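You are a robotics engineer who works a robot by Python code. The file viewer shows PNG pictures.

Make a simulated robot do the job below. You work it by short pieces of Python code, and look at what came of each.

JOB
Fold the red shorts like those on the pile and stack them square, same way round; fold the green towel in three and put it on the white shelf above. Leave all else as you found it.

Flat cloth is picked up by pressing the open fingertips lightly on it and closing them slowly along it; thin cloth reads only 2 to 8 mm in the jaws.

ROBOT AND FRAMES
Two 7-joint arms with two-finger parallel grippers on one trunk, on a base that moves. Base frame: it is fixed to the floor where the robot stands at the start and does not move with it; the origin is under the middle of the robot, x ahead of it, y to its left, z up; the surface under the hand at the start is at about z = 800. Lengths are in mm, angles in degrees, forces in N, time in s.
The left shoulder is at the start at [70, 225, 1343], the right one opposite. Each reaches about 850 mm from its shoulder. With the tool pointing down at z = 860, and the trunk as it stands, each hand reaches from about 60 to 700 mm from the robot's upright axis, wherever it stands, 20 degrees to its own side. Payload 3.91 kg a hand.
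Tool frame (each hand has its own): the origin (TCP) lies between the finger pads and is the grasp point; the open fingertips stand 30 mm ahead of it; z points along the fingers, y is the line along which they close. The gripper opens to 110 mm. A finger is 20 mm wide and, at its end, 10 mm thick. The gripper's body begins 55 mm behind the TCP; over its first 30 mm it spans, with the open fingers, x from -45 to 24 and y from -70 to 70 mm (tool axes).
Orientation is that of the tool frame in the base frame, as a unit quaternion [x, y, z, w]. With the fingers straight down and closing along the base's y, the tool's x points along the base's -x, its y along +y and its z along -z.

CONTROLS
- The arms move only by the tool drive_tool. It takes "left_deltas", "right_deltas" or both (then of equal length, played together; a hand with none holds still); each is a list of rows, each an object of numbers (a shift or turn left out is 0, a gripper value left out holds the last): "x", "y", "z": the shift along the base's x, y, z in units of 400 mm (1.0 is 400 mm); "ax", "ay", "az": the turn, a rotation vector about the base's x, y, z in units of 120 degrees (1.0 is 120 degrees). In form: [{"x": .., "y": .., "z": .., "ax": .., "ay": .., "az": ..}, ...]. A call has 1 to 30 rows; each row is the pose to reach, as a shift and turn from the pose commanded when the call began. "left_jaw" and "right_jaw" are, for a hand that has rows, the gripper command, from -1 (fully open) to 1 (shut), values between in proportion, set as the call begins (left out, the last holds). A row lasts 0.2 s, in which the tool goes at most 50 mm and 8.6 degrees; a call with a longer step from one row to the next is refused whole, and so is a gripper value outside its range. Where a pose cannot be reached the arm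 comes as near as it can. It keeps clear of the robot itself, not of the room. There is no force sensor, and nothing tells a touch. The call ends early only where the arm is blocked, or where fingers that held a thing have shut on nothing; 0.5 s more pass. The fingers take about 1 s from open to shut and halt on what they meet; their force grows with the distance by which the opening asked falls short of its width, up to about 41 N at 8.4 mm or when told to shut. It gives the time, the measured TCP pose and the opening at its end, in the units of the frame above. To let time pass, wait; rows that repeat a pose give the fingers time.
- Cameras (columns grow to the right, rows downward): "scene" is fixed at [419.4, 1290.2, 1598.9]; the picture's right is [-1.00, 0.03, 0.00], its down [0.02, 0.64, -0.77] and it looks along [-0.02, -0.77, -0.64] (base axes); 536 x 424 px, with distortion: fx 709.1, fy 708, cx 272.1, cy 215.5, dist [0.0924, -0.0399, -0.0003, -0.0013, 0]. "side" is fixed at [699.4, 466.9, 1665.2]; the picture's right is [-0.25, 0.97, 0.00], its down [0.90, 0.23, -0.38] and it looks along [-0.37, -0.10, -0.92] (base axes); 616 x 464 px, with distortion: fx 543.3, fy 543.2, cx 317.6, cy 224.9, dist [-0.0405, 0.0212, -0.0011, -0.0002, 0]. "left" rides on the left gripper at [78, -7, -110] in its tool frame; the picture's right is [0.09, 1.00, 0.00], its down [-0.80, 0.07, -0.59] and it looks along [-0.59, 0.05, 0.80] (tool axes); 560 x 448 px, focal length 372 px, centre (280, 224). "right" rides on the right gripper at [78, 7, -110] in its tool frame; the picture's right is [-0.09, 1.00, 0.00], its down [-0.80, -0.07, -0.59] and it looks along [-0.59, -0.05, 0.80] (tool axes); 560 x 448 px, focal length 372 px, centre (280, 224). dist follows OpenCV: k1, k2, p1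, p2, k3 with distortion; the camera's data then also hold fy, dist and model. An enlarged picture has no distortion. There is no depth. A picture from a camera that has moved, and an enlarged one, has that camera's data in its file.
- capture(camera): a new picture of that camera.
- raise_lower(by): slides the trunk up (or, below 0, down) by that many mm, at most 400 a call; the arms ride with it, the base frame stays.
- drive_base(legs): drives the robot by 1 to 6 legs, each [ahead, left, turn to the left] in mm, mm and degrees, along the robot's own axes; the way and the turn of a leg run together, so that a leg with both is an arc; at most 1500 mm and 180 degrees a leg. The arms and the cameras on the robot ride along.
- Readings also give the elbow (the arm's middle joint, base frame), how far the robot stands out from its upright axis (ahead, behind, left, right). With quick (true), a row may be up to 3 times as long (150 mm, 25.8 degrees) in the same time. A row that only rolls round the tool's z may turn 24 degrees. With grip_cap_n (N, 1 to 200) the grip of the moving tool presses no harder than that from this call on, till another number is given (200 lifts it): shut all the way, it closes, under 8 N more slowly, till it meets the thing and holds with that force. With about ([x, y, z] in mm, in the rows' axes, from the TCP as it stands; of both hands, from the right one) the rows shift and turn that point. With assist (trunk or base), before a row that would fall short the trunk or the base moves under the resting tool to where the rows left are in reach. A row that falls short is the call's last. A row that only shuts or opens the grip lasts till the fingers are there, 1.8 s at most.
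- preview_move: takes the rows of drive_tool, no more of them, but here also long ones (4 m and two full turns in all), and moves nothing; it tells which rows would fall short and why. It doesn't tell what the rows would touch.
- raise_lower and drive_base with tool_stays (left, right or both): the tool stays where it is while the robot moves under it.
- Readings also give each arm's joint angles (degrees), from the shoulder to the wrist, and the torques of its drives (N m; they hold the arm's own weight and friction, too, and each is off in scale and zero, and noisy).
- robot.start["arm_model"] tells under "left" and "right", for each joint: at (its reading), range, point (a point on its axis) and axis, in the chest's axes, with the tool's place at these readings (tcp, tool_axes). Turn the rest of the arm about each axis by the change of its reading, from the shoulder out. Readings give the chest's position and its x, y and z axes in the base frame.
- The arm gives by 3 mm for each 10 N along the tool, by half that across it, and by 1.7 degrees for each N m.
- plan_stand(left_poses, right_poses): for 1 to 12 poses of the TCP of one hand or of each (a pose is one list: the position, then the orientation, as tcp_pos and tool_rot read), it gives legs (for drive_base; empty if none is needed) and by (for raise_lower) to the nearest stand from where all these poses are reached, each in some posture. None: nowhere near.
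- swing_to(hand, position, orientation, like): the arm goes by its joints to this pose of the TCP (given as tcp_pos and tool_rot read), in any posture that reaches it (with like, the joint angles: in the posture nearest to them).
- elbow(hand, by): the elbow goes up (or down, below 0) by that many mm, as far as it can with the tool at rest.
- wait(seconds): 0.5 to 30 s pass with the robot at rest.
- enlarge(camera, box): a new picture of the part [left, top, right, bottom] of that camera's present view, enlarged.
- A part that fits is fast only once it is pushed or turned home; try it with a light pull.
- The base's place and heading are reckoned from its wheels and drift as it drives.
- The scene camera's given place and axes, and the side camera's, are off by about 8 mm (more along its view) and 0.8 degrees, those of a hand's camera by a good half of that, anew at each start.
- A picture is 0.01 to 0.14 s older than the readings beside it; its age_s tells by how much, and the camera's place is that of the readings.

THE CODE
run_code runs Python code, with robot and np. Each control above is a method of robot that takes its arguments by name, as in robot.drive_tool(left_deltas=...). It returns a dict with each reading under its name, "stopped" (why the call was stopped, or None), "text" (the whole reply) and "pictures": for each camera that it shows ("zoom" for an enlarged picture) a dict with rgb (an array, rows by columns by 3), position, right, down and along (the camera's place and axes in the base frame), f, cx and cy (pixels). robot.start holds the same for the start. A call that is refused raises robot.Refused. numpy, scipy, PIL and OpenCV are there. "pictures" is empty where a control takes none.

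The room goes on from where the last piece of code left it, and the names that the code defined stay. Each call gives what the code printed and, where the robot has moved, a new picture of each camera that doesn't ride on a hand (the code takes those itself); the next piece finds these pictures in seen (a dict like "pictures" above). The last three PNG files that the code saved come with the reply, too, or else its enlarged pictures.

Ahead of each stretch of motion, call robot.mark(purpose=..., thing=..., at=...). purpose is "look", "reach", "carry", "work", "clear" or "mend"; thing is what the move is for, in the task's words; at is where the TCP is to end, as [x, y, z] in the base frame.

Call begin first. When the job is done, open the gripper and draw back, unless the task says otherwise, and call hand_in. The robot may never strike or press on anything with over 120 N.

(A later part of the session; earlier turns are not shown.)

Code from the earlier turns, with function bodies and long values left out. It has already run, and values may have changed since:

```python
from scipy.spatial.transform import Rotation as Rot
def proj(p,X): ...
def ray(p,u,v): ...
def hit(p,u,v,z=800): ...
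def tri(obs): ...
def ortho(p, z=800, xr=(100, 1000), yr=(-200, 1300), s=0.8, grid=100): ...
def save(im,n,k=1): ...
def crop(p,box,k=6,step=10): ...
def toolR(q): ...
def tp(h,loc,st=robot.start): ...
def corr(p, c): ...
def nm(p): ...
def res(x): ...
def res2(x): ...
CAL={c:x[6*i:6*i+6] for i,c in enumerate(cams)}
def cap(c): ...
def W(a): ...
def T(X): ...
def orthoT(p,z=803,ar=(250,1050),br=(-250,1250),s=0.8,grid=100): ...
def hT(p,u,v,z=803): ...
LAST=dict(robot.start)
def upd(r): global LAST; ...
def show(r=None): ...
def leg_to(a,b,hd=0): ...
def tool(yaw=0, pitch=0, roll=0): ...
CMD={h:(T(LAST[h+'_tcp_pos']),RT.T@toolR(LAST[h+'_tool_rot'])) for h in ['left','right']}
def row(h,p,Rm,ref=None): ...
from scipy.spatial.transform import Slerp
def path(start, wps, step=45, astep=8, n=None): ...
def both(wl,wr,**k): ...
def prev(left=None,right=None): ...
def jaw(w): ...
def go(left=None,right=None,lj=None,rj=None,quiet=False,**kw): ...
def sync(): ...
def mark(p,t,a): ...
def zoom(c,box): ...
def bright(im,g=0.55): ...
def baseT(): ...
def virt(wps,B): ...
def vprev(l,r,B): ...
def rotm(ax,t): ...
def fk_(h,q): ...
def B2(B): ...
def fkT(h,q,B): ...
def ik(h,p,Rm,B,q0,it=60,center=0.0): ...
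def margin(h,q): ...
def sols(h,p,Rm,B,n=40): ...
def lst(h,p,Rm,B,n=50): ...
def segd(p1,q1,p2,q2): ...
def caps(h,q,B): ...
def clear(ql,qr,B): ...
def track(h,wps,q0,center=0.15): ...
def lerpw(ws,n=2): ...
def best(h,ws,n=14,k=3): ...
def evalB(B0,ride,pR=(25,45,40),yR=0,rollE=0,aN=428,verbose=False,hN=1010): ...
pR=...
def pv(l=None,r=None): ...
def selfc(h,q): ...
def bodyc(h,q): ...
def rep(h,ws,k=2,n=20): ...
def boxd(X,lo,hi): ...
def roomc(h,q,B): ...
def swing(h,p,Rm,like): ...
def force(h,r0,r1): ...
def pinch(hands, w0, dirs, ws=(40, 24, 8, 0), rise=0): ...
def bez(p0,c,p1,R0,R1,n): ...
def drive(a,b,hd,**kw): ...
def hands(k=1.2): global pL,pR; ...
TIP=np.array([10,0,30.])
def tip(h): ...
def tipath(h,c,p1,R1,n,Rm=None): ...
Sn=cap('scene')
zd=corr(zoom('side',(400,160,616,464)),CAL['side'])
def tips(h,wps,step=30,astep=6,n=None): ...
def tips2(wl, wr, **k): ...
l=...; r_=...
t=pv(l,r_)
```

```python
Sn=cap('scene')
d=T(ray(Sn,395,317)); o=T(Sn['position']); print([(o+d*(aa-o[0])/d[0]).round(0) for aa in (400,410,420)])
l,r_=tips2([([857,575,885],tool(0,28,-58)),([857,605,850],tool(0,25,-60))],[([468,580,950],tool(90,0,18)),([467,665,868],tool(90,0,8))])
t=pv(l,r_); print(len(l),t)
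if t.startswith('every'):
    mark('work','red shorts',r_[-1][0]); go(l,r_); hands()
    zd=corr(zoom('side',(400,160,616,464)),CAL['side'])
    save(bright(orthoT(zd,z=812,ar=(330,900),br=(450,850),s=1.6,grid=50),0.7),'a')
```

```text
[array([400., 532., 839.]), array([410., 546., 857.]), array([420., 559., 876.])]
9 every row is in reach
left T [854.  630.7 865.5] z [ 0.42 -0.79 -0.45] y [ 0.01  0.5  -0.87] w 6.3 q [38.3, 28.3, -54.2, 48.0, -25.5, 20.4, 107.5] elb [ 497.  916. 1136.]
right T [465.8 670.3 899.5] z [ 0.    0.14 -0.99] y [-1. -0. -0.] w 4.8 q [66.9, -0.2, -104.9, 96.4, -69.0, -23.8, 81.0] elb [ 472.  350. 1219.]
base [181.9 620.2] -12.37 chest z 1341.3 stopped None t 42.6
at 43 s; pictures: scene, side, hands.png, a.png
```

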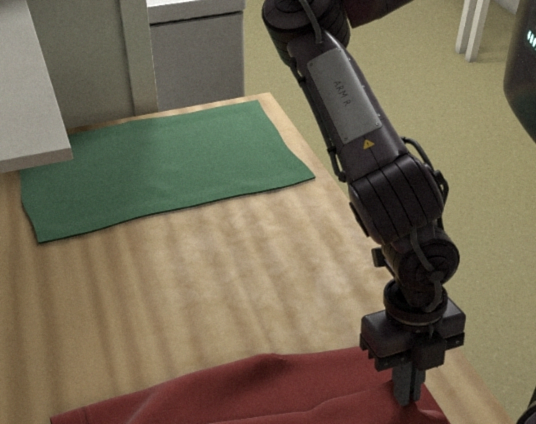

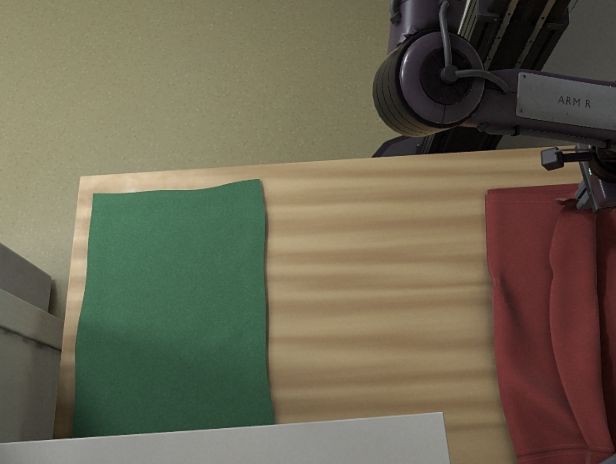

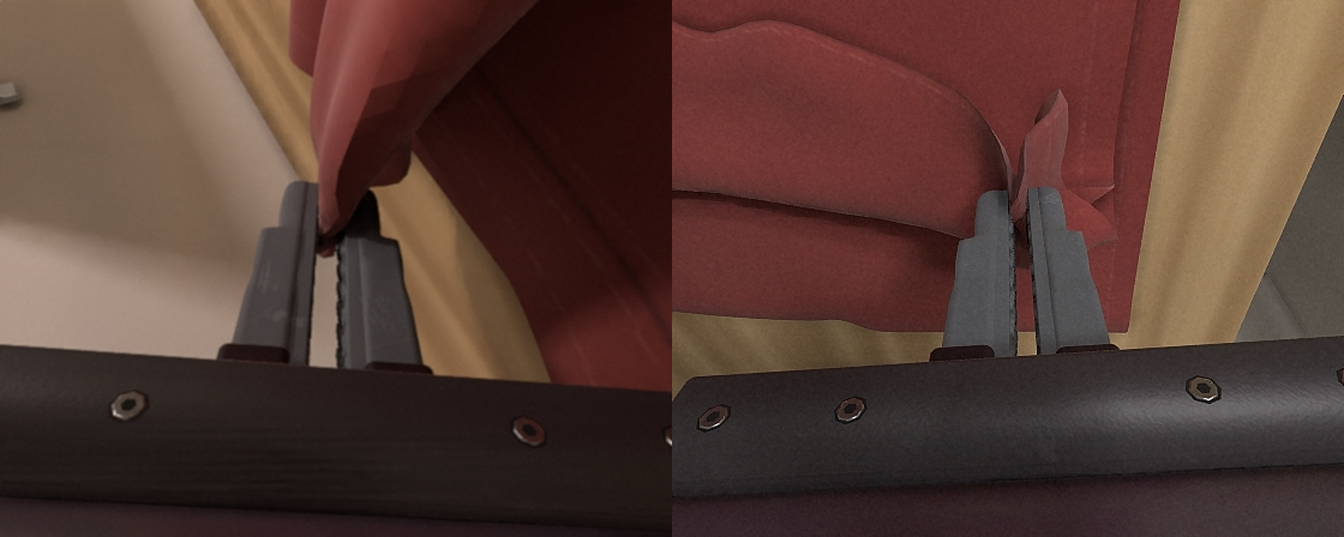

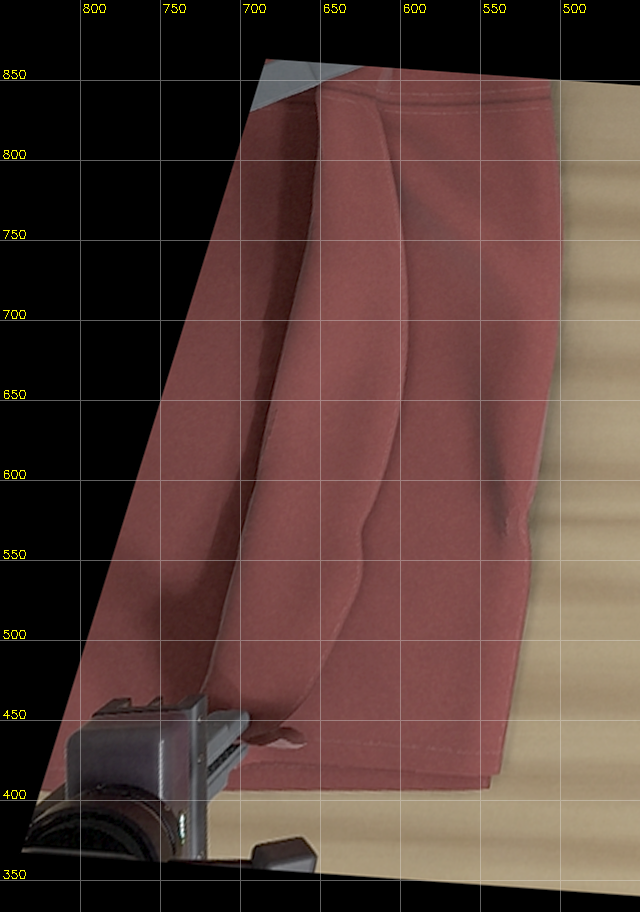

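```python
l,r_=tips2([([857,627,832],tool(0,25,-62))],[([461,692,858],tool(90,0,3))],step=15)
t=pv(l,r_); print(len(l),t)
if t.startswith('every'):
    mark('work','red shorts',r_[-1][0]); go(l,r_); hands()
    zd=corr(zoom('side',(400,160,616,464)),CAL['side'])
    save(bright(orthoT(zd,z=812,ar=(330,900),br=(450,850),s=1.6,grid=50),0.7),'a')
```

```text
2 every row is in reach
left T [853.7 654.2 846.3] z [ 0.42 -0.8  -0.43] y [ 0.    0.47 -0.88] w 6.3 q [38.8, 27.0, -54.8, 40.4, -25.7, 27.6, 105.7] elb [ 498.  909. 1135.]
right T [460.  700.2 887.1] z [-0.    0.06 -1.  ] y [-1. -0.  0.] w 4.8 q [65.2, -10.4, -106.4, 86.7, -73.4, -23.5, 84.2] elb [ 472.  404. 1214.]
base [181.9 620.2] -12.37 chest z 1341.3 stopped None t 44.6
at 45 s; pictures: scene, side, hands.png, a.png
```

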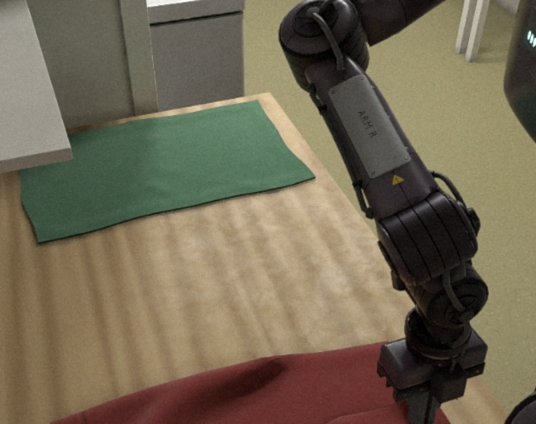

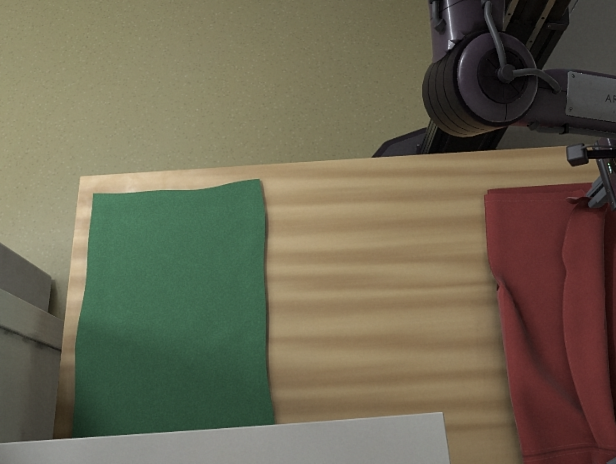

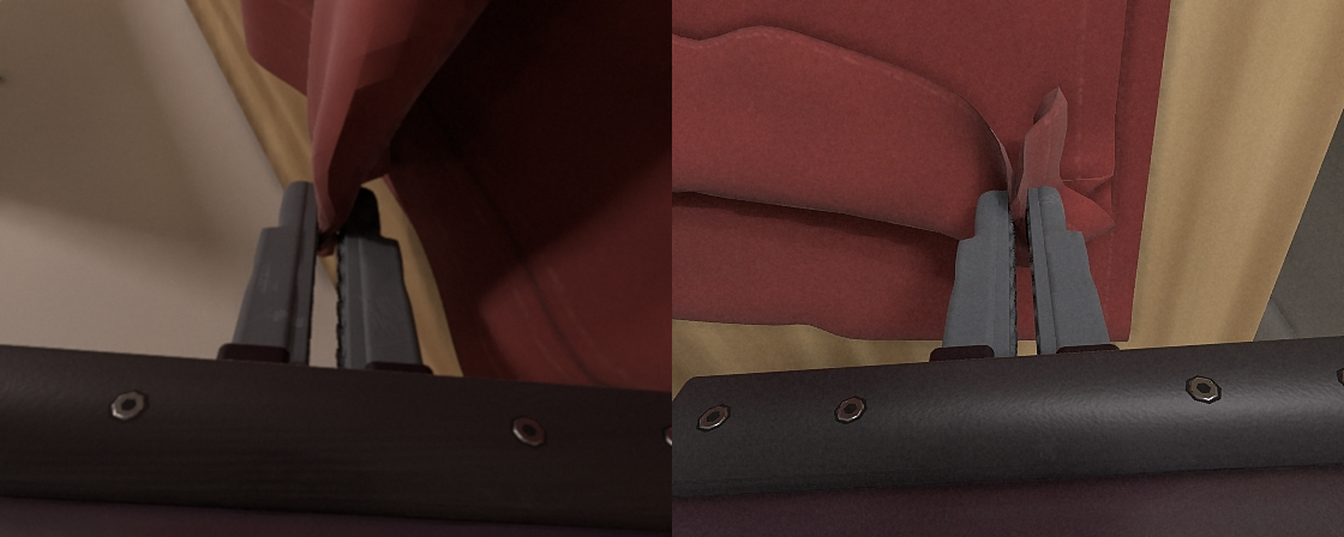

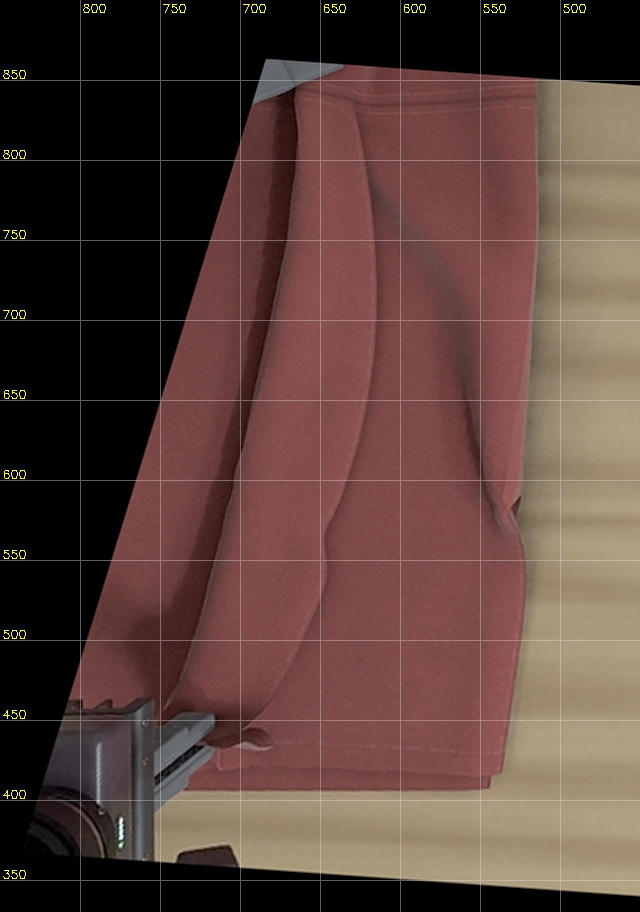

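```python
l,r_=tips2([([858,633,830],tool(0,25,-62))],[([452,722,858],tool(90,0,8))],step=15)
t=pv(l,r_); print(len(l),t)
mark('work','red shorts',r_[-1][0]); go(l,r_,quiet=True)
zd=corr(zoom('side',(400,160,616,464)),CAL['side']); o1=orthoT(zd,z=812,ar=(330,900),br=(450,850),s=1.3,grid=50)
p,M=CMD['right']
r_=[(p,M),(p,M)]+path((p,M),[(p+[0,-8,35],M),(p+[0,-35,75],tool(90,0,18))],step=25)
print(pv(None,r_))
mark('clear','red shorts',r_[-1][0]); go(None,r_,rj=80); hands()
zd=corr(zoom('side',(400,160,616,464)),CAL['side'])
save(bright(np.hstack([o1,orthoT(zd,z=812,ar=(330,900),br=(450,850),s=1.3,grid=50)]),0.7),'a')
```

```text
3 every row is in reach
every row is in reach
left T [854.7 660.2 844.7] z [ 0.42 -0.8  -0.43] y [ 0.    0.47 -0.88] w 6.3 q [39.2, 26.8, -55.3, 38.6, -25.9, 29.0, 105.3] elb [ 500.  908. 1137.]
right T [450.2 690.6 963.1] z [ 0.    0.31 -0.95] y [-1.  0. -0.] w 79.7 q [68.1, 5.1, -97.9, 108.4, -68.3, -23.6, 84.2] elb [ 470.  323. 1228.]
base [181.9 620.2] -12.37 chest z 1342.5 stopped None t 49.2
at 49 s; pictures: scene, side, hands.png, a.png
```

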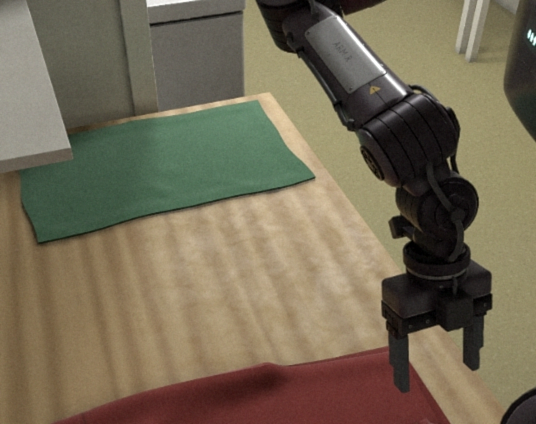

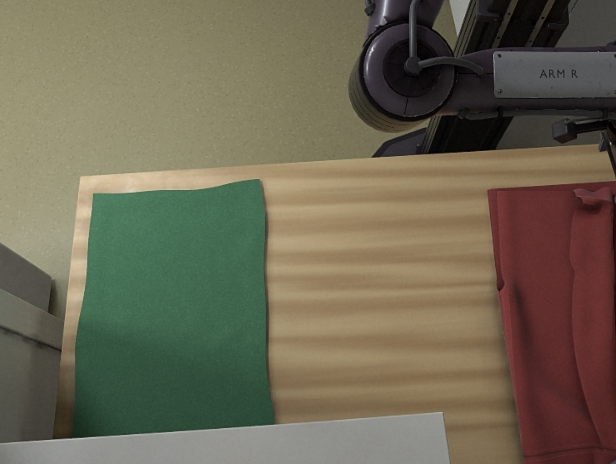

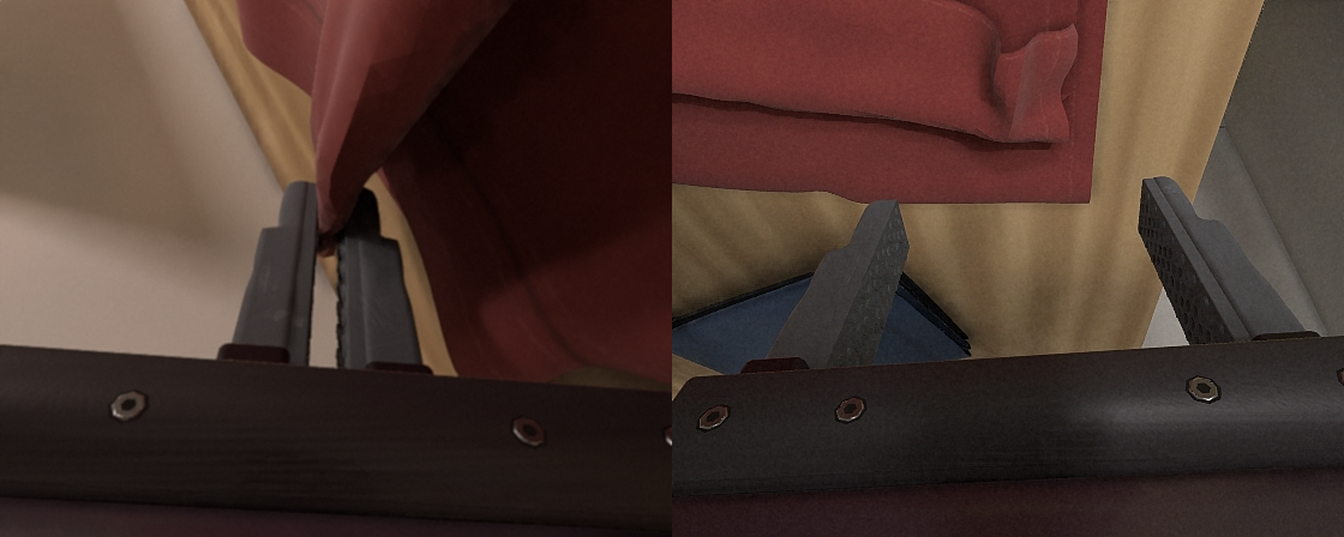

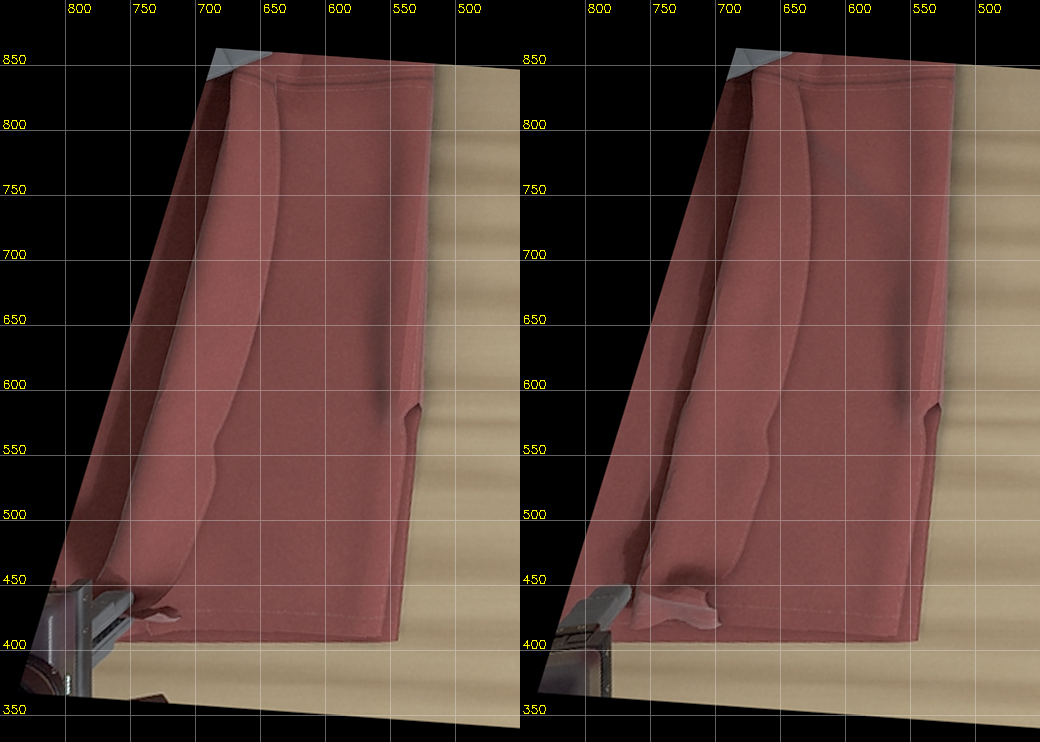

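```python
zd=corr(zoom('side',(520,170,616,330)),CAL['side']); zr=corr(zoom('right',(0,0,380,200)),CAL['right'])
save(bright(zd['rgb'],0.7),'a',1.6); save(bright(zr['rgb'],0.7),'b',1.8)
```

```text
at 49 s; pictures: a.png, b.png
```

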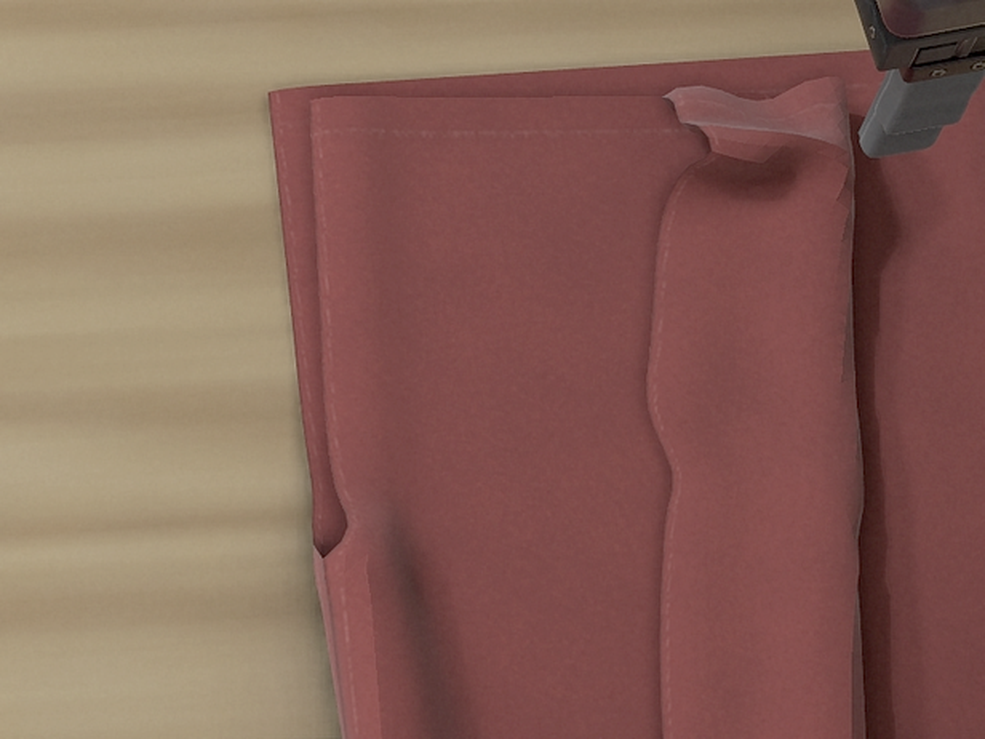

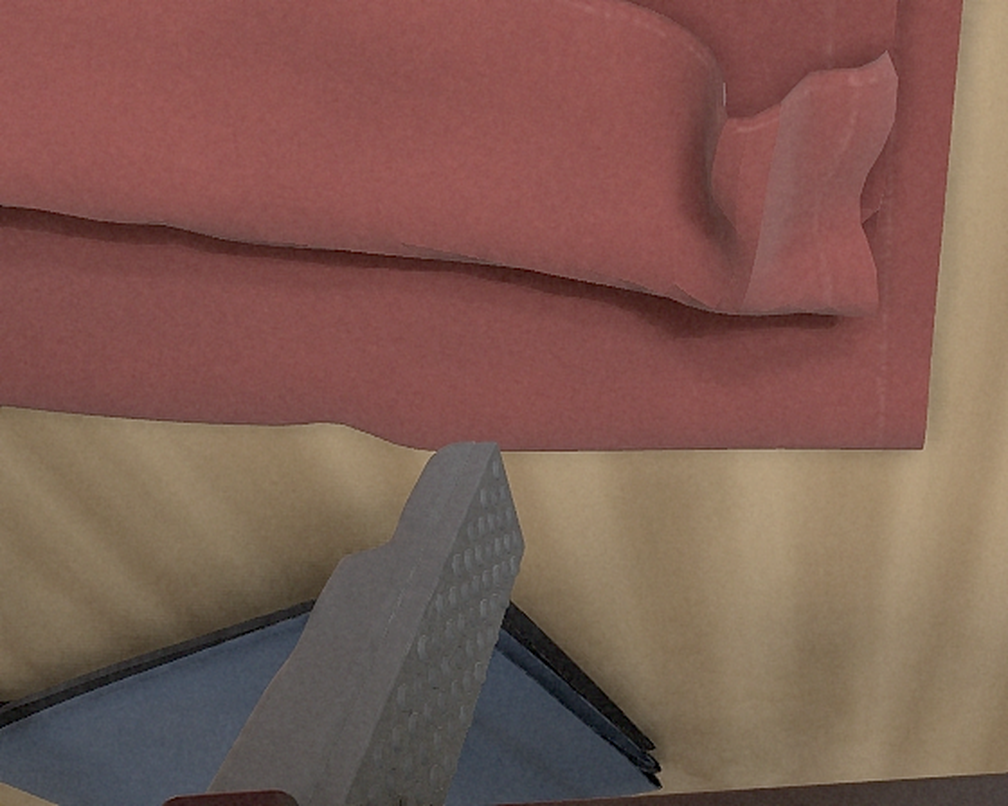

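```python
for o in ([(zd,664/1.6,97/1.6),(zr,886/1.8,51/1.8)],[(zd,711/1.6,152/1.6),(zr,724/1.8,118/1.8)]):
    X,e=tri(o); print(T(X).round(1),e)
print('bottom hem corner',hT(zr,923/1.8,448/1.8,805))
def lowfinger(p,M,w):
    # TCP for the lower finger's inner tip edge at p
    s=-1 if M[2,1]>0 else 1
    return np.array(p,float)-M@np.array([0,s*w/2,30])
B=baseT(); B=(176,626,B[2],B[3])
for yaw in (10,190):
  for rol in (25,35):
    M=tool(yaw-20,0,rol); w=100
    ws=[(lowfinger(p,M,w),M) for p in ([505,635,850],[505,640,813],[520,740,813],[530,810,820])]
    qs,e=track('right',lerpw([(CMD['right'][0],CMD['right'][1],B)]+[(a,b,B) for a,b in ws],3),np.array(LAST['right_joint angles']),0.02)
    print(yaw-20,rol,round(e),qs[3].round(0),qs[-1].round(0),min(round(clear(np.array(LAST['left_joint angles']),q,B)) for q in qs),pv(None,ws)[:150])
```

```text
[419.4 698.5 808.4] [[1.7, -0.0], [0.4, -2.5]]
[456.  693.7 838.2] [[2.4, -0.4], [-0.1, -3.8]]
bottom hem corner [402.7 832.4 805. ]
-10 25 0 [ 48.  14. -83.  93. -62. -26. 149.] [ 40. -21. -77.  51. -55. -34. 131.] 36 right hand would fall short: row 4 (row 4: the arm would meet the robot's body; short by 24.0 mm and 0.0 degrees; the last pose is in reach with the t
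-10 35 0 [ 44.  22. -81.  96. -54. -18. 140.] [ 38. -12. -77.  60. -50. -26. 128.] 41 every row is in reach
170 25 0 [  75.    9. -115.   96.  -40.   -9.  -12.] [  57.  -23. -103.   53.  -49.  -11.  -24.] 39 right hand would fall short: row 4 (row 4: the arm would meet the robot's body; short by 24.0 mm and 0.0 degrees; the last pose is in reach with the t
170 35 0 [  73.   18. -115.   99.  -30.   -5.  -20.] [  56.  -13. -102.   63.  -40.   -8.  -27.] 47 every row is in reach
at 49 s; pictures: scene, side
```

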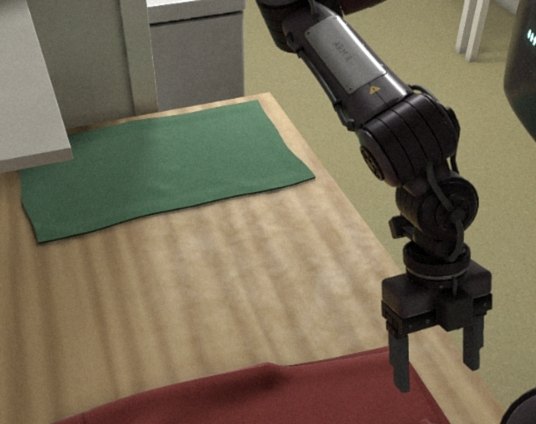

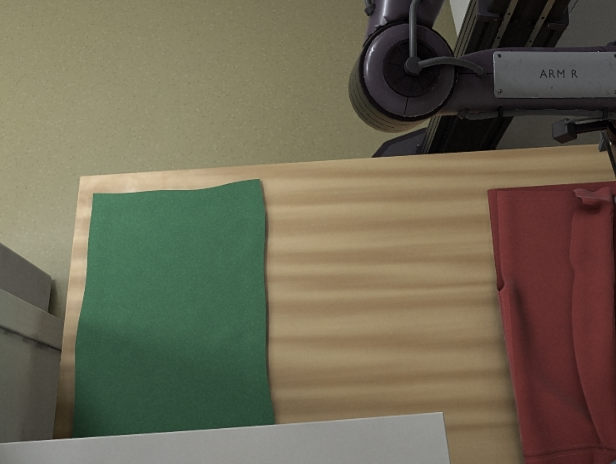

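```python
M=tool(-10,0,35); w=100
r_=path(CMD['right'],[(lowfinger([498,630,860],M,w),M),(lowfinger([500,640,825],M,w),M),(lowfinger([502,648,814],M,w),M)],step=25,astep=8)
print(len(r_),pv(None,r_))
mark('mend','red shorts',r_[-1][0]); go(None,r_,rj=w,quiet=True)
pa=cap('right')
r_=path(CMD['right'],[(lowfinger([512,715,814],M,w),M)],step=15)
go(None,r_); pb=cap('right'); save(bright(np.hstack([pa['rgb'],pb['rgb']]),0.75),'hands',1.2)
```

```text
15 every row is in reach
left T [854.7 660.1 844.7] z [ 0.42 -0.8  -0.43] y [ 0.    0.47 -0.88] w 6.3 q [39.1, 27.0, -55.2, 39.0, -26.0, 28.8, 105.4] elb [ 500.  909. 1136.]
right T [520.  737.1 866.6] z [-0.    0.57 -0.82] y [0.17 0.81 0.56] w 99.8 q [42.9, 7.7, -85.3, 82.4, -48.1, -21.0, 137.8] elb [ 397.  325. 1123.]
base [181.9 620.2] -12.37 chest z 1341.7 stopped None t 54.9
at 55 s; pictures: scene, side, hands.png
```

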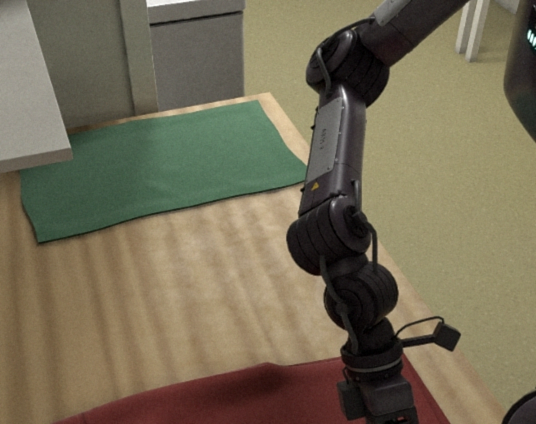

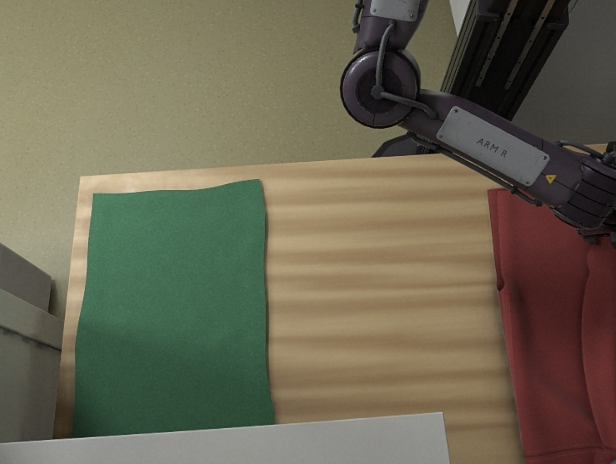

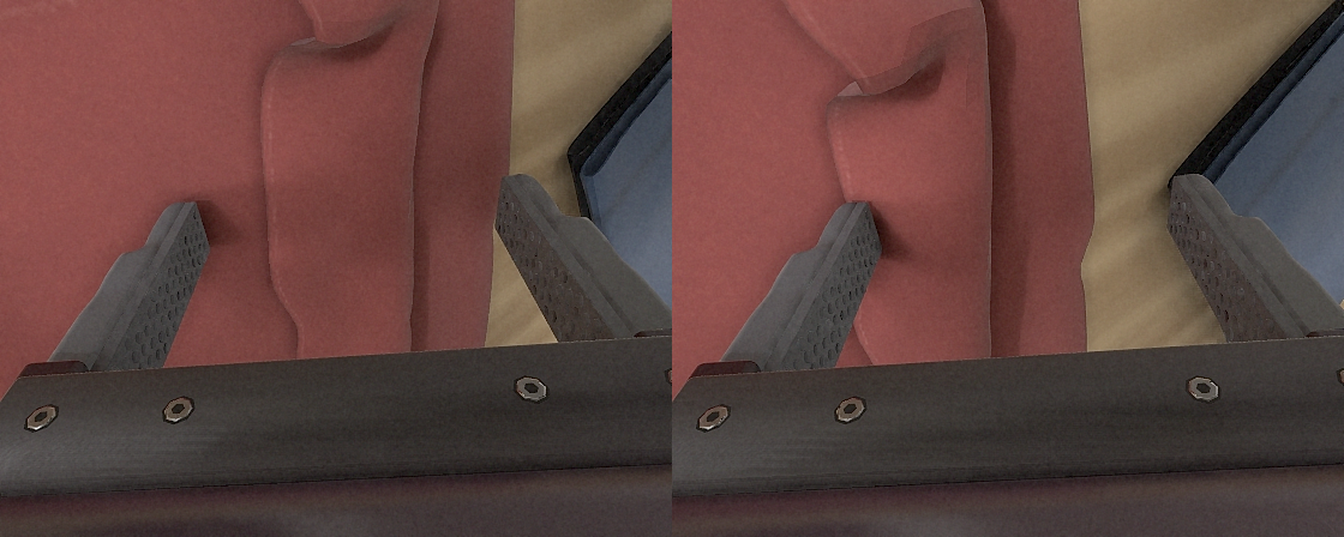

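```python
r_=path(CMD['right'],[(lowfinger([517,780,814],M,w),M)],step=15)
print(pv(None,r_)); go(None,r_,quiet=True); pa=cap('right')
M2=tool(-10,0,38)
r_=path(CMD['right'],[(lowfinger([517,822,816],M2,w),M2)],step=15)
t=pv(None,r_); print(t)
if t.startswith('every'): go(None,r_)
pb=cap('right'); save(bright(np.hstack([pa['rgb'],pb['rgb']]),0.75),'hands',1.2)
```

```text
every row is in reach
every row is in reach
left T [854.9 660.3 844.3] z [ 0.42 -0.8  -0.43] y [ 0.    0.47 -0.88] w 6.3 q [39.2, 26.9, -55.2, 38.8, -26.0, 28.8, 105.4] elb [ 500.  908. 1136.]
right T [524.4 841.4 870.4] z [ 0.01  0.61 -0.79] y [0.17 0.78 0.6 ] w 99.6 q [41.8, -9.7, -86.8, 65.4, -43.7, -20.7, 136.1] elb [ 406.  416. 1125.]
base [181.9 620.2] -12.37 chest z 1341.6 stopped None t 58.0
at 58 s; pictures: scene, side, hands.png
```

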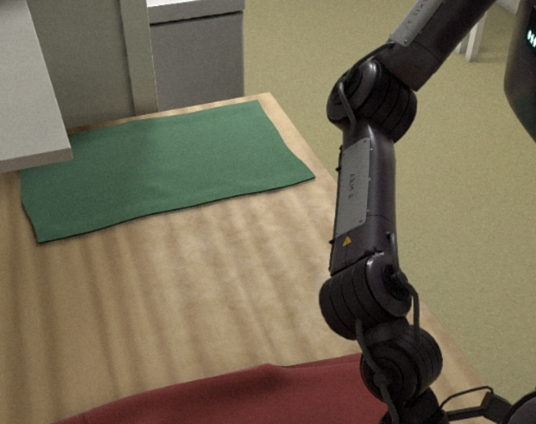

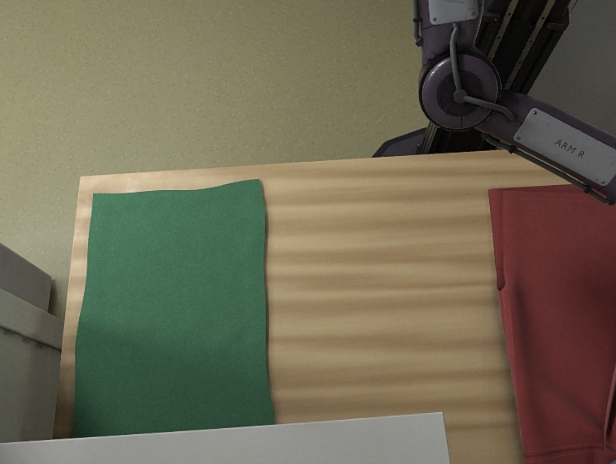

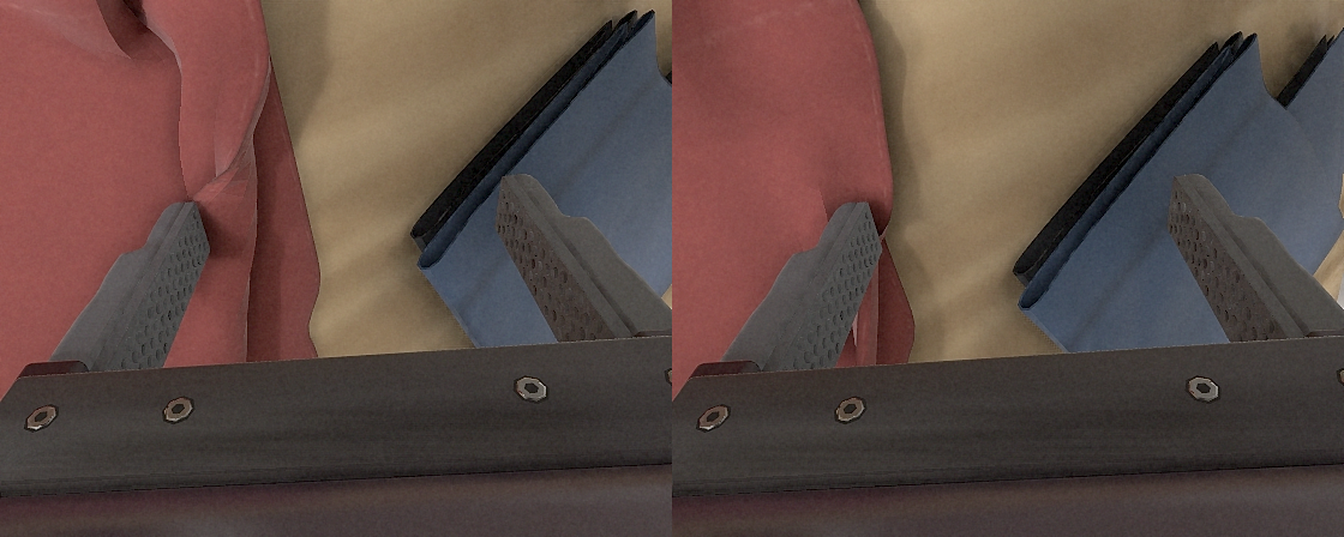

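```python
pl_,Ml=CMD['left']; pr_,Mr=CMD['right']
l=[(pl_+[0,2,4],Ml),(pl_+[0,6,9],Ml),(pl_+[0,14,12],Ml),(pl_+[0,30,13],Ml),(pl_+[0,50,15],Ml),(pl_+[0,68,20],Ml)]+path((pl_+[0,68,20],Ml),[([835,725,905],tool(0,30,-30))],n=5)
r_=[(pr_+[0,5,6],Mr),(pr_+[0,8,22],Mr)]+path((pr_+[0,8,22],Mr),[([530,800,945],tool(-8,5,35)),([560,700,975],tool(0,15,20))],n=9)
t=pv(l,r_); print(t)
if t.startswith('every'):
    mark('clear','red shorts',l[-1][0]); go(l,r_,lj=30); hands()
    zd=corr(zoom('side',(400,160,616,464)),CAL['side'])
    save(bright(np.hstack([orthoT(q,z=810,ar=(330,950),br=(480,900),s=1.1,grid=50) for q in (zd,pL,pR)]),0.7),'a')
```

```text
every row is in reach
left T [835.2 724.4 905.4] z [ 0.5  -0.43 -0.75] y [ 0.    0.87 -0.5 ] w 30.3 q [38.0, 48.2, -57.2, 79.2, -30.9, -14.2, 110.7] elb [ 477. 1006. 1182.]
right T [559.2 698.6 975.3] z [ 0.26  0.34 -0.91] y [-0.    0.94  0.35] w 99.8 q [55.6, 6.4, -81.6, 98.2, -69.2, -41.5, 153.5] elb [ 441.  322. 1175.]
base [181.9 620.2] -12.37 chest z 1342.1 stopped None t 64.2
at 64 s; pictures: scene, side, hands.png, a.png
```

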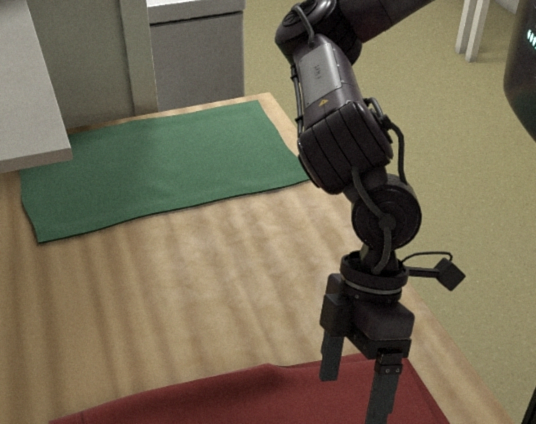

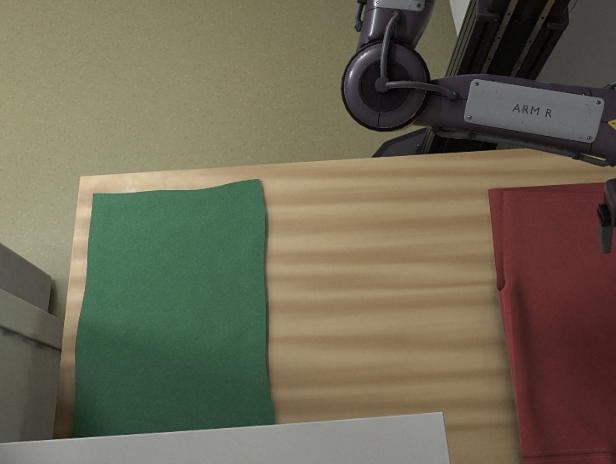

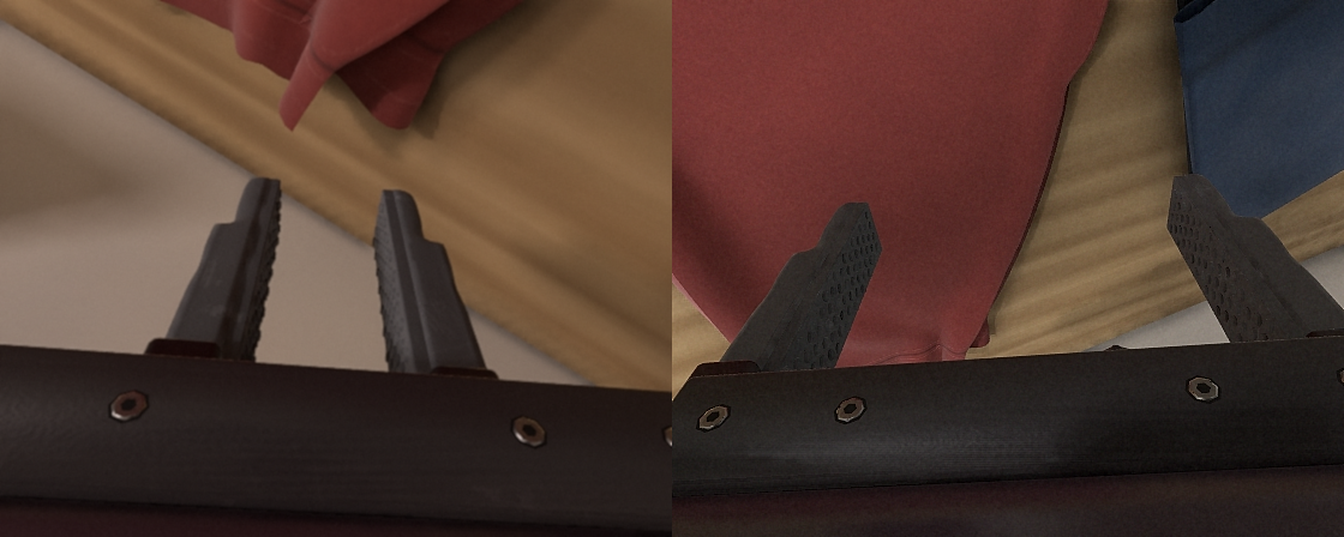

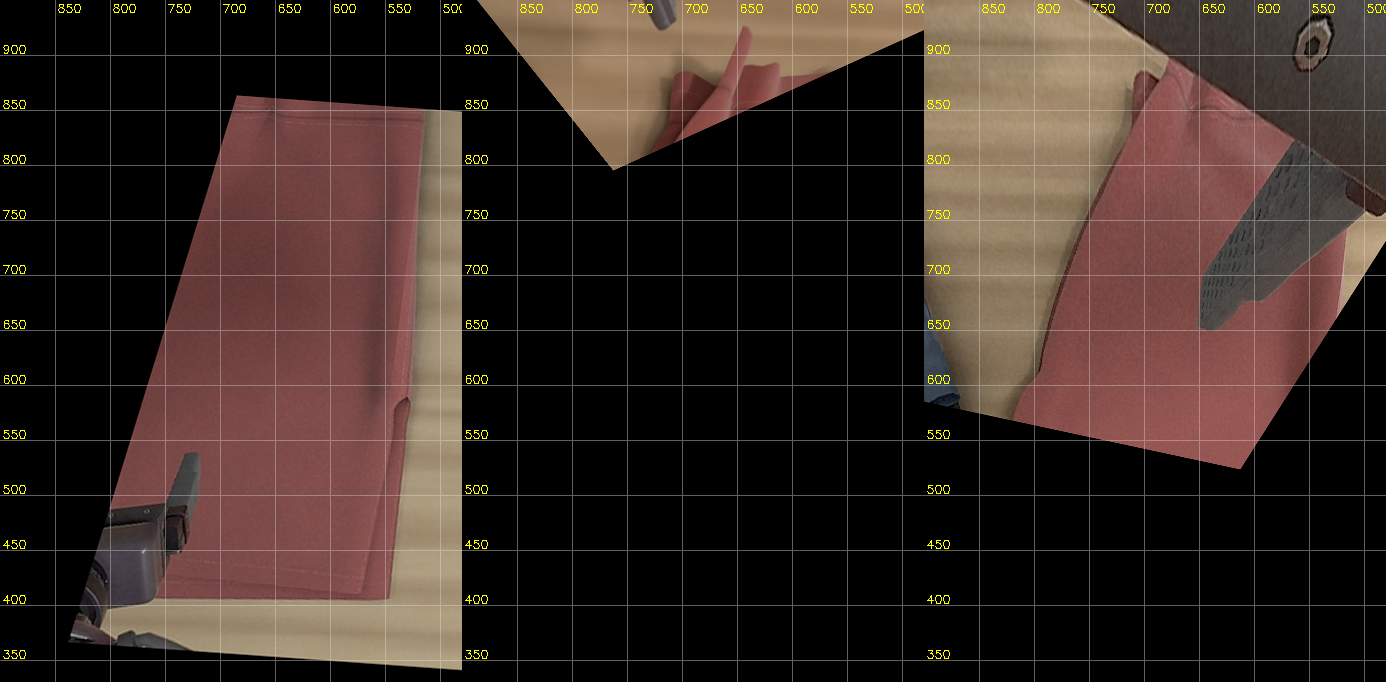

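```python
def lean(az,p,spin=0):
    # fingers lean by p toward azimuth az (0=+a, 90=+b); the closing line stays level
    return Rot.from_euler('z',az,degrees=True).as_matrix()@tool(spin,p)
def flip(M,d): return Rot.from_euler('y',-d,degrees=True).as_matrix()@M
CAB=([-900,835,0],[-40,1330,2200]); TAB=([322,-180,760],[1020,1330,800])
def obst(h,q,B,box):
    t=np.linspace(0,1,6)[:,None]; return round(min(boxd(a+t*(b-a),*box)-r for a,b,r in caps(h,q,B)[:-1]))
def f2(a0,b0,z,ride,p0,az,fl,verbose=False,spin=0):
    B0=(a0,b0,0,z);B1=(a0-ride,b0,0,z); res_={}
    for h,s,bb in (('left',-1,683),('right',1,540)):
        M=lean(s*az,p0,spin); P_=lambda t,M:np.array(t)-M@[0,0,30]
        pts=[([858,bb,803],0,B0),([765,bb,900],fl*.2,B0),([600+ride/2,bb,1060-ride/2],fl*.4,B0),([600-ride/2,bb,1060-ride/2],fl*.4,B1),([440,bb,900],fl*.75,B1),([355,bb,822],fl,B1)]
        ws=[(P_(t,flip(M,d)),flip(M,d),B_) for t,d,B_ in pts]; o=best(h,ws,n=16,k=1)
        if not o: print(a0,b0,z,ride,p0,az,fl,h,'none'); return
        res_[h]=(o[0],ws)
    print(a0,b0,z,ride,p0,az,fl,'m',[round(res_[h][0][0]) for h in res_],'clr',min(round(clear(a,b,w[2])) for a,b,w in zip(res_['left'][0][1],res_['right'][0][1],ws)),
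      'body',[min(round(bodyc(h,q)) for q in res_[h][0][1]) for h in res_],'self',[min(round(selfc(h,q)) for q in res_[h][0][1]) for h in res_],'cab',min(obst('left',q,w[2],CAB) for q,w in zip(res_['left'][0][1],ws)),'tab',[obst(h,res_[h][0][1][-1],B1,TAB) for h in res_])
    if verbose:
        for i,w in enumerate(ws): print('  ',*[(res_[h][0][1][i].round(0),fkT(h,res_[h][0][1][i],w[2])[2][3].round(0)) for h in res_])
for args in [(170,545,1290,150,25,25,75),(170,545,1240,150,25,25,80),(150,545,1240,150,25,25,85),(170,545,1340,150,30,25,60),(190,545,1240,180,15,35,90)]:
    f2(*args,verbose=args[0]==170 and args[2]<1300)
```

```text
170 545 1290 150 25 25 75 m [14, 9] clr 19 body [31, -14] self [29, 23] cab -58 tab [36, 36]
   (array([ 33.,  -0.,  -4.,  52., -22., -60.,   0.]), array([ 424.,  767., 1052.])) (array([ 40.,  -9., -19.,  41., -12., -56.,   8.]), array([ 447.,  372., 1077.]))
   (array([  6.,   5.,  -5., 100., -29., -64.,  11.]), array([295., 795., 996.])) (array([ 17.,   7., -34.,  93.,  -6., -66.,  17.]), array([ 345.,  293., 1009.]))
   (array([-14.,  22., -13., 130., -10., -57.,  12.]), array([ 194.,  879., 1015.])) (array([ 30.,  32., -72., 120.,  32., -71.,  19.]), array([ 379.,  176., 1063.]))
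   (array([-13.,  24., -14., 130., -10., -57.,  14.]), array([  48.,  887., 1018.])) (array([ 29.,  32., -72., 120.,  32., -71.,  19.]), array([ 228.,  176., 1062.]))
   (array([-30.,  35., -38., 116.,  37.,   1.,  -6.]), array([ -22.,  931., 1065.])) (array([ 11.,  25., -91., 102.,  75., -18.,  -5.]), array([ 145.,  208., 1015.]))
   (array([-31.,  21., -41.,  83.,  50.,  44.,   3.]), array([ -43.,  864., 1039.])) (array([-15.,   9., -69.,  67.,  72.,  33.,   5.]), array([ 22., 292., 999.]))
170 545 1240 150 25 25 80 m [9, 5] clr 19 body [30, -13] self [55, 16] cab -16 tab [34, 34]
   (array([ 56.,  22., -56.,  52., -55., -29.,  68.]), array([ 485.,  864., 1092.])) (array([ 36., -14., -11.,  52.,   3., -66., -12.]), array([ 429.,  397., 1018.]))
   (array([ 43.,  46., -53., 104., -50., -43.,  83.]), array([ 402.,  972., 1088.])) (array([ 14.,  -0., -31.,  99.,  11., -73.,  -6.]), array([334., 330., 954.]))
   (array([ 33.,  65., -54., 135., -26., -56.,  77.]), array([ 330., 1033., 1130.])) (array([ 33.,  30., -72., 124.,  43., -76.,   7.]), array([ 394.,  186., 1017.]))
   (array([ 33.,  65., -53., 135., -26., -56.,  77.]), array([ 179., 1033., 1129.])) (array([ 33.,  30., -72., 124.,  42., -76.,   8.]), array([ 244.,  185., 1018.]))
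   (array([  5.,  53., -83., 121.,  70., -10.,   3.]), array([ 112.,  996., 1046.])) (array([ 12.,  26., -92., 109.,  79., -17., -12.]), array([150., 203., 968.]))
   (array([-22.,  31., -61.,  88.,  72.,  36.,  10.]), array([  2., 907., 989.])) (array([-17.,  12., -69.,  78.,  71.,  35.,  -1.]), array([ 14., 272., 953.]))
150 545 1240 150 25 25 85 m [12, 7] clr 19 body [45, -1] self [45, 22] cab -42 tab [31, 31]
170 545 1340 150 30 25 60 m [20, 14] clr 26 body [41, -13] self [46, 34] cab -36 tab [40, 40]
190 545 1240 180 15 35 90 m [11, 3] clr 17 body [14, -9] self [9, 10] cab -45 tab [35, 35]
at 64 s; pictures: none, as the robot has not moved
```

```python
def f3(B0,p0,az,fl,sp,verbose=False,ride=0):
    res_={}; B1=(B0[0]-ride,)+tuple(B0[1:])
    for h,s,bb in (('left',-1,683),('right',1,540)):
        M=lean(s*az,p0); ws=[]
        for t,k,B_ in [([858,bb,803],0,B0),([730,bb,930],.25,B0),([600,bb,1055],.5,B1),([470,bb,930],.78,B1),([355,bb,825],1,B1)]:
            Mk=Rot.from_euler('z',s*sp*k,degrees=True).as_matrix()@flip(M,fl*k); ws.append((np.array(t)-Mk@[0,0,30],Mk,B_))
        o=best(h,ws,n=16,k=1)
        if not o: print(B0,p0,az,fl,sp,h,'none'); return
        res_[h]=(o[0],ws)
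    wc=[obst('left',q,B1,CAB) for q in sols('left',*res_['left'][1][-1],n=25)]
    print(B0,p0,az,fl,sp,'m',[round(res_[h][0][0]) for h in res_],'clr',min(round(clear(a,b,w[2])) for a,b,w in zip(res_['left'][0][1],res_['right'][0][1],ws)),
      'body',[min(round(bodyc(h,q)) for q in res_[h][0][1]) for h in res_],'self',[min(round(selfc(h,q)) for q in res_[h][0][1]) for h in res_],'cab',min(obst('left',q,w[2],CAB) for q,w in zip(res_['left'][0][1],ws)),'worst',min(wc),'tab',[obst(h,res_[h][0][1][-1],B1,TAB) for h in res_])
    if verbose:
        for i,w in enumerate(ws): print('  ',*[(res_[h][0][1][i].round(0),fkT(h,res_[h][0][1][i],w[2])[2][3].round(0)) for h in res_])
for B0 in [(125,580,0,1290),(140,590,0,1310),(125,570,0,1250),(150,600,0,1343)]:
    for fl,sp in [(55,25),(62,30)]:
        f3(B0,35,20,fl,sp,verbose=(fl==55 and B0[0]>125))
```

```text
(125, 580, 0, 1290) 35 20 55 25 m [5, 7] clr 21 body [0, 34] self [33, 52] cab -57 worst -47 tab [19, 19]
(125, 580, 0, 1290) 35 20 62 30 m [5, 7] clr 21 body [-8, 51] self [35, 52] cab -48 worst -11 tab [5, 5]
(140, 590, 0, 1310) 35 20 55 25 m [4, 6] clr 21 body [-6, 38] self [36, 49] cab -42 worst -28 tab [19, 19]
   (array([ 36., -17.,  18.,  44.,   9., -44., -40.]), array([ 395.,  729., 1088.])) (array([  67.,    5., -107.,   35.,  -26.,   -7.,  102.]), array([ 485.,  355., 1186.]))
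   (array([ -2., -12.,  -1., 104., -13., -57., -18.]), array([ 224.,  750., 1017.])) (array([  70.,   40., -101.,  101.,  -18.,  -41.,   94.]), array([ 439.,  185., 1225.]))
   (array([-25.,   2.,  -2., 140., -34., -51.,   7.]), array([ 106.,  823., 1030.])) (array([  67.,   60., -105.,  138.,   13.,  -55.,   61.]), array([ 362.,  113., 1239.]))
   (array([-57.,  13.,  -4., 126., -19.,   9., -17.]), array([ -24.,  881., 1136.])) (array([  19.,   52., -110.,  121.,   66.,   -8.,    9.]), array([ 270.,  137., 1120.]))
   (array([-53.,  20., -13.,  93., -20.,  49., -31.]), array([  -3.,  910., 1123.])) (array([-13.,  39., -90.,  86.,  67.,  31.,  15.]), array([ 158.,  192., 1069.]))
(140, 590, 0, 1310) 35 20 62 30 m [5, 6] clr 21 body [8, 51] self [39, 48] cab -33 worst 4 tab [5, 5]
(125, 570, 0, 1250) 35 20 55 25 m [2, 5] clr 21 body [44, 26] self [38, 54] cab -58 worst -32 tab [19, 19]
(125, 570, 0, 1250) 35 20 62 30 m [2, 4] clr 21 body [-14, 36] self [28, 37] cab -45 worst -10 tab [5, 5]
(150, 600, 0, 1343) 35 20 55 25 m [6, 8] clr 21 body [57, 42] self [52, 48] cab 106 worst 3 tab [19, 19]
   (array([ 53.,   9., -73.,  33., -25., -16.,  68.]), array([ 464.,  852., 1168.])) (array([ 57.,   5., -86.,  30., -25., -13.,  80.]), array([ 475.,  367., 1180.]))
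   (array([ 42.,  45., -75., 101., -13., -40.,  69.]), array([ 378., 1022., 1182.])) (array([ 53.,  42., -88., 100., -12., -41.,  78.]), array([ 411.,  187., 1202.]))
   (array([ 34.,  67., -81., 138.,  21., -45.,  42.]), array([ 300., 1092., 1233.])) (array([ 47.,  61., -96., 136.,  27., -50.,  42.]), array([ 339.,  121., 1230.]))
   (array([  2.,  57., -92., 116.,  57.,   2.,  13.]), array([ 229., 1064., 1165.])) (array([   9.,   52., -101.,  115.,   62.,   -2.,   11.]), array([ 251.,  148., 1146.]))
   (array([-20.,  37., -79.,  76.,  64.,  40.,  21.]), array([ 141.,  986., 1104.])) (array([-17.,  34., -83.,  76.,  66.,  37.,  20.]), array([ 149.,  222., 1093.]))
(150, 600, 0, 1343) 35 20 62 30 m [8, 9] clr 21 body [61, 54] self [55, 52] cab 115 worst 35 tab [5, 5]
at 64 s; pictures: none, as the robot has not moved
```

```python
def trueB():
    # base place from the chest reading
    c=T(LAST['chest position']); ax=T(LAST['chest axes'][0]); hd=np.degrees(np.arctan2(ax[1],ax[0]))
    o=Rot.from_euler('z',hd,degrees=True).apply([5,1,0]); return (c[0]-o[0],c[1]-o[1],hd,c[2])
print(trueB(),baseT()); baseT=trueB
def leg_to(a,b,hd=0):
    a0,b0,h,_=trueB(); th=np.radians(hd-h); d=np.array([a-a0,b-b0]); ang=-(np.radians(h)+th/2)
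    v=np.array([[np.cos(ang),-np.sin(ang)],[np.sin(ang),np.cos(ang)]])@d
    if abs(th)>1e-3: v*=(th/2)/np.sin(th/2)
    return [float(v[0]),float(v[1]),float(np.degrees(th))]
def drive(a,b,hd,**kw):
    r=upd(robot.drive_base(legs=[leg_to(a,b,hd)],**kw))
    if r['stopped']: print(r['text'])
    sync(); return r
mark('reach','red shorts',[835,724,905]); drive(160,600,0,tool_stays='both'); show(); print(trueB())
ML=lean(-20,33); MR=lean(20,33)
l,r_=both([([815,700,900],ML)],[([700,590,960],lean(15,25)),([815,515,900],MR)],step=40)
t=pv(l,r_); print(len(l),t)
if t.startswith('every'):
    mark('reach','red shorts',l[-1][0]); go(l,r_,lj=70,rj=50); hands()
```

```text
(np.float64(180.2624008918287), np.float64(624.191250216423), np.float64(-12.275886021972475), np.float64(1342.1)) (np.float64(181.92925842666747), np.float64(620.1982142253578), np.float64(-12.371756320490864), 1342.1)
left T [835.8 721.  904.4] z [ 0.5  -0.44 -0.75] y [ 0.01  0.86 -0.5 ] w 30.3 q [50.0, 28.5, -62.6, 58.4, -36.5, -9.3, 101.0] elb [ 447.  950. 1175.]
right T [559.5 697.1 975.2] z [ 0.26  0.33 -0.91] y [0.01 0.94 0.34] w 99.8 q [54.8, 14.2, -77.8, 100.8, -70.5, -43.7, 159.9] elb [ 472.  318. 1176.]
base [160.8 602.3] -0.47 chest z 1342.7 stopped None t 66.9
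(np.float64(160.46239684031562), np.float64(599.880976106504), np.float64(-0.35820819592109626), np.float64(1342.7))
9 every row is in reach
left T [814.7 698.6 900.1] z [ 0.51 -0.19 -0.84] y [ 0.34  0.94 -0.  ] w 70.4 q [56.2, 27.1, -76.3, 66.6, -36.8, -28.2, 85.2] elb [ 464.  942. 1193.]
right T [815.4 513.7 899.5] z [ 0.51  0.19 -0.84] y [-0.34  0.94  0.  ] w 50.0 q [64.3, 24.0, -89.9, 64.7, -35.4, -23.1, 95.2] elb [ 481.  269. 1220.]
base [160.8 602.3] -0.47 chest z 1342.0 stopped None t 69.6
at 70 s; pictures: scene, side, hands.png
```

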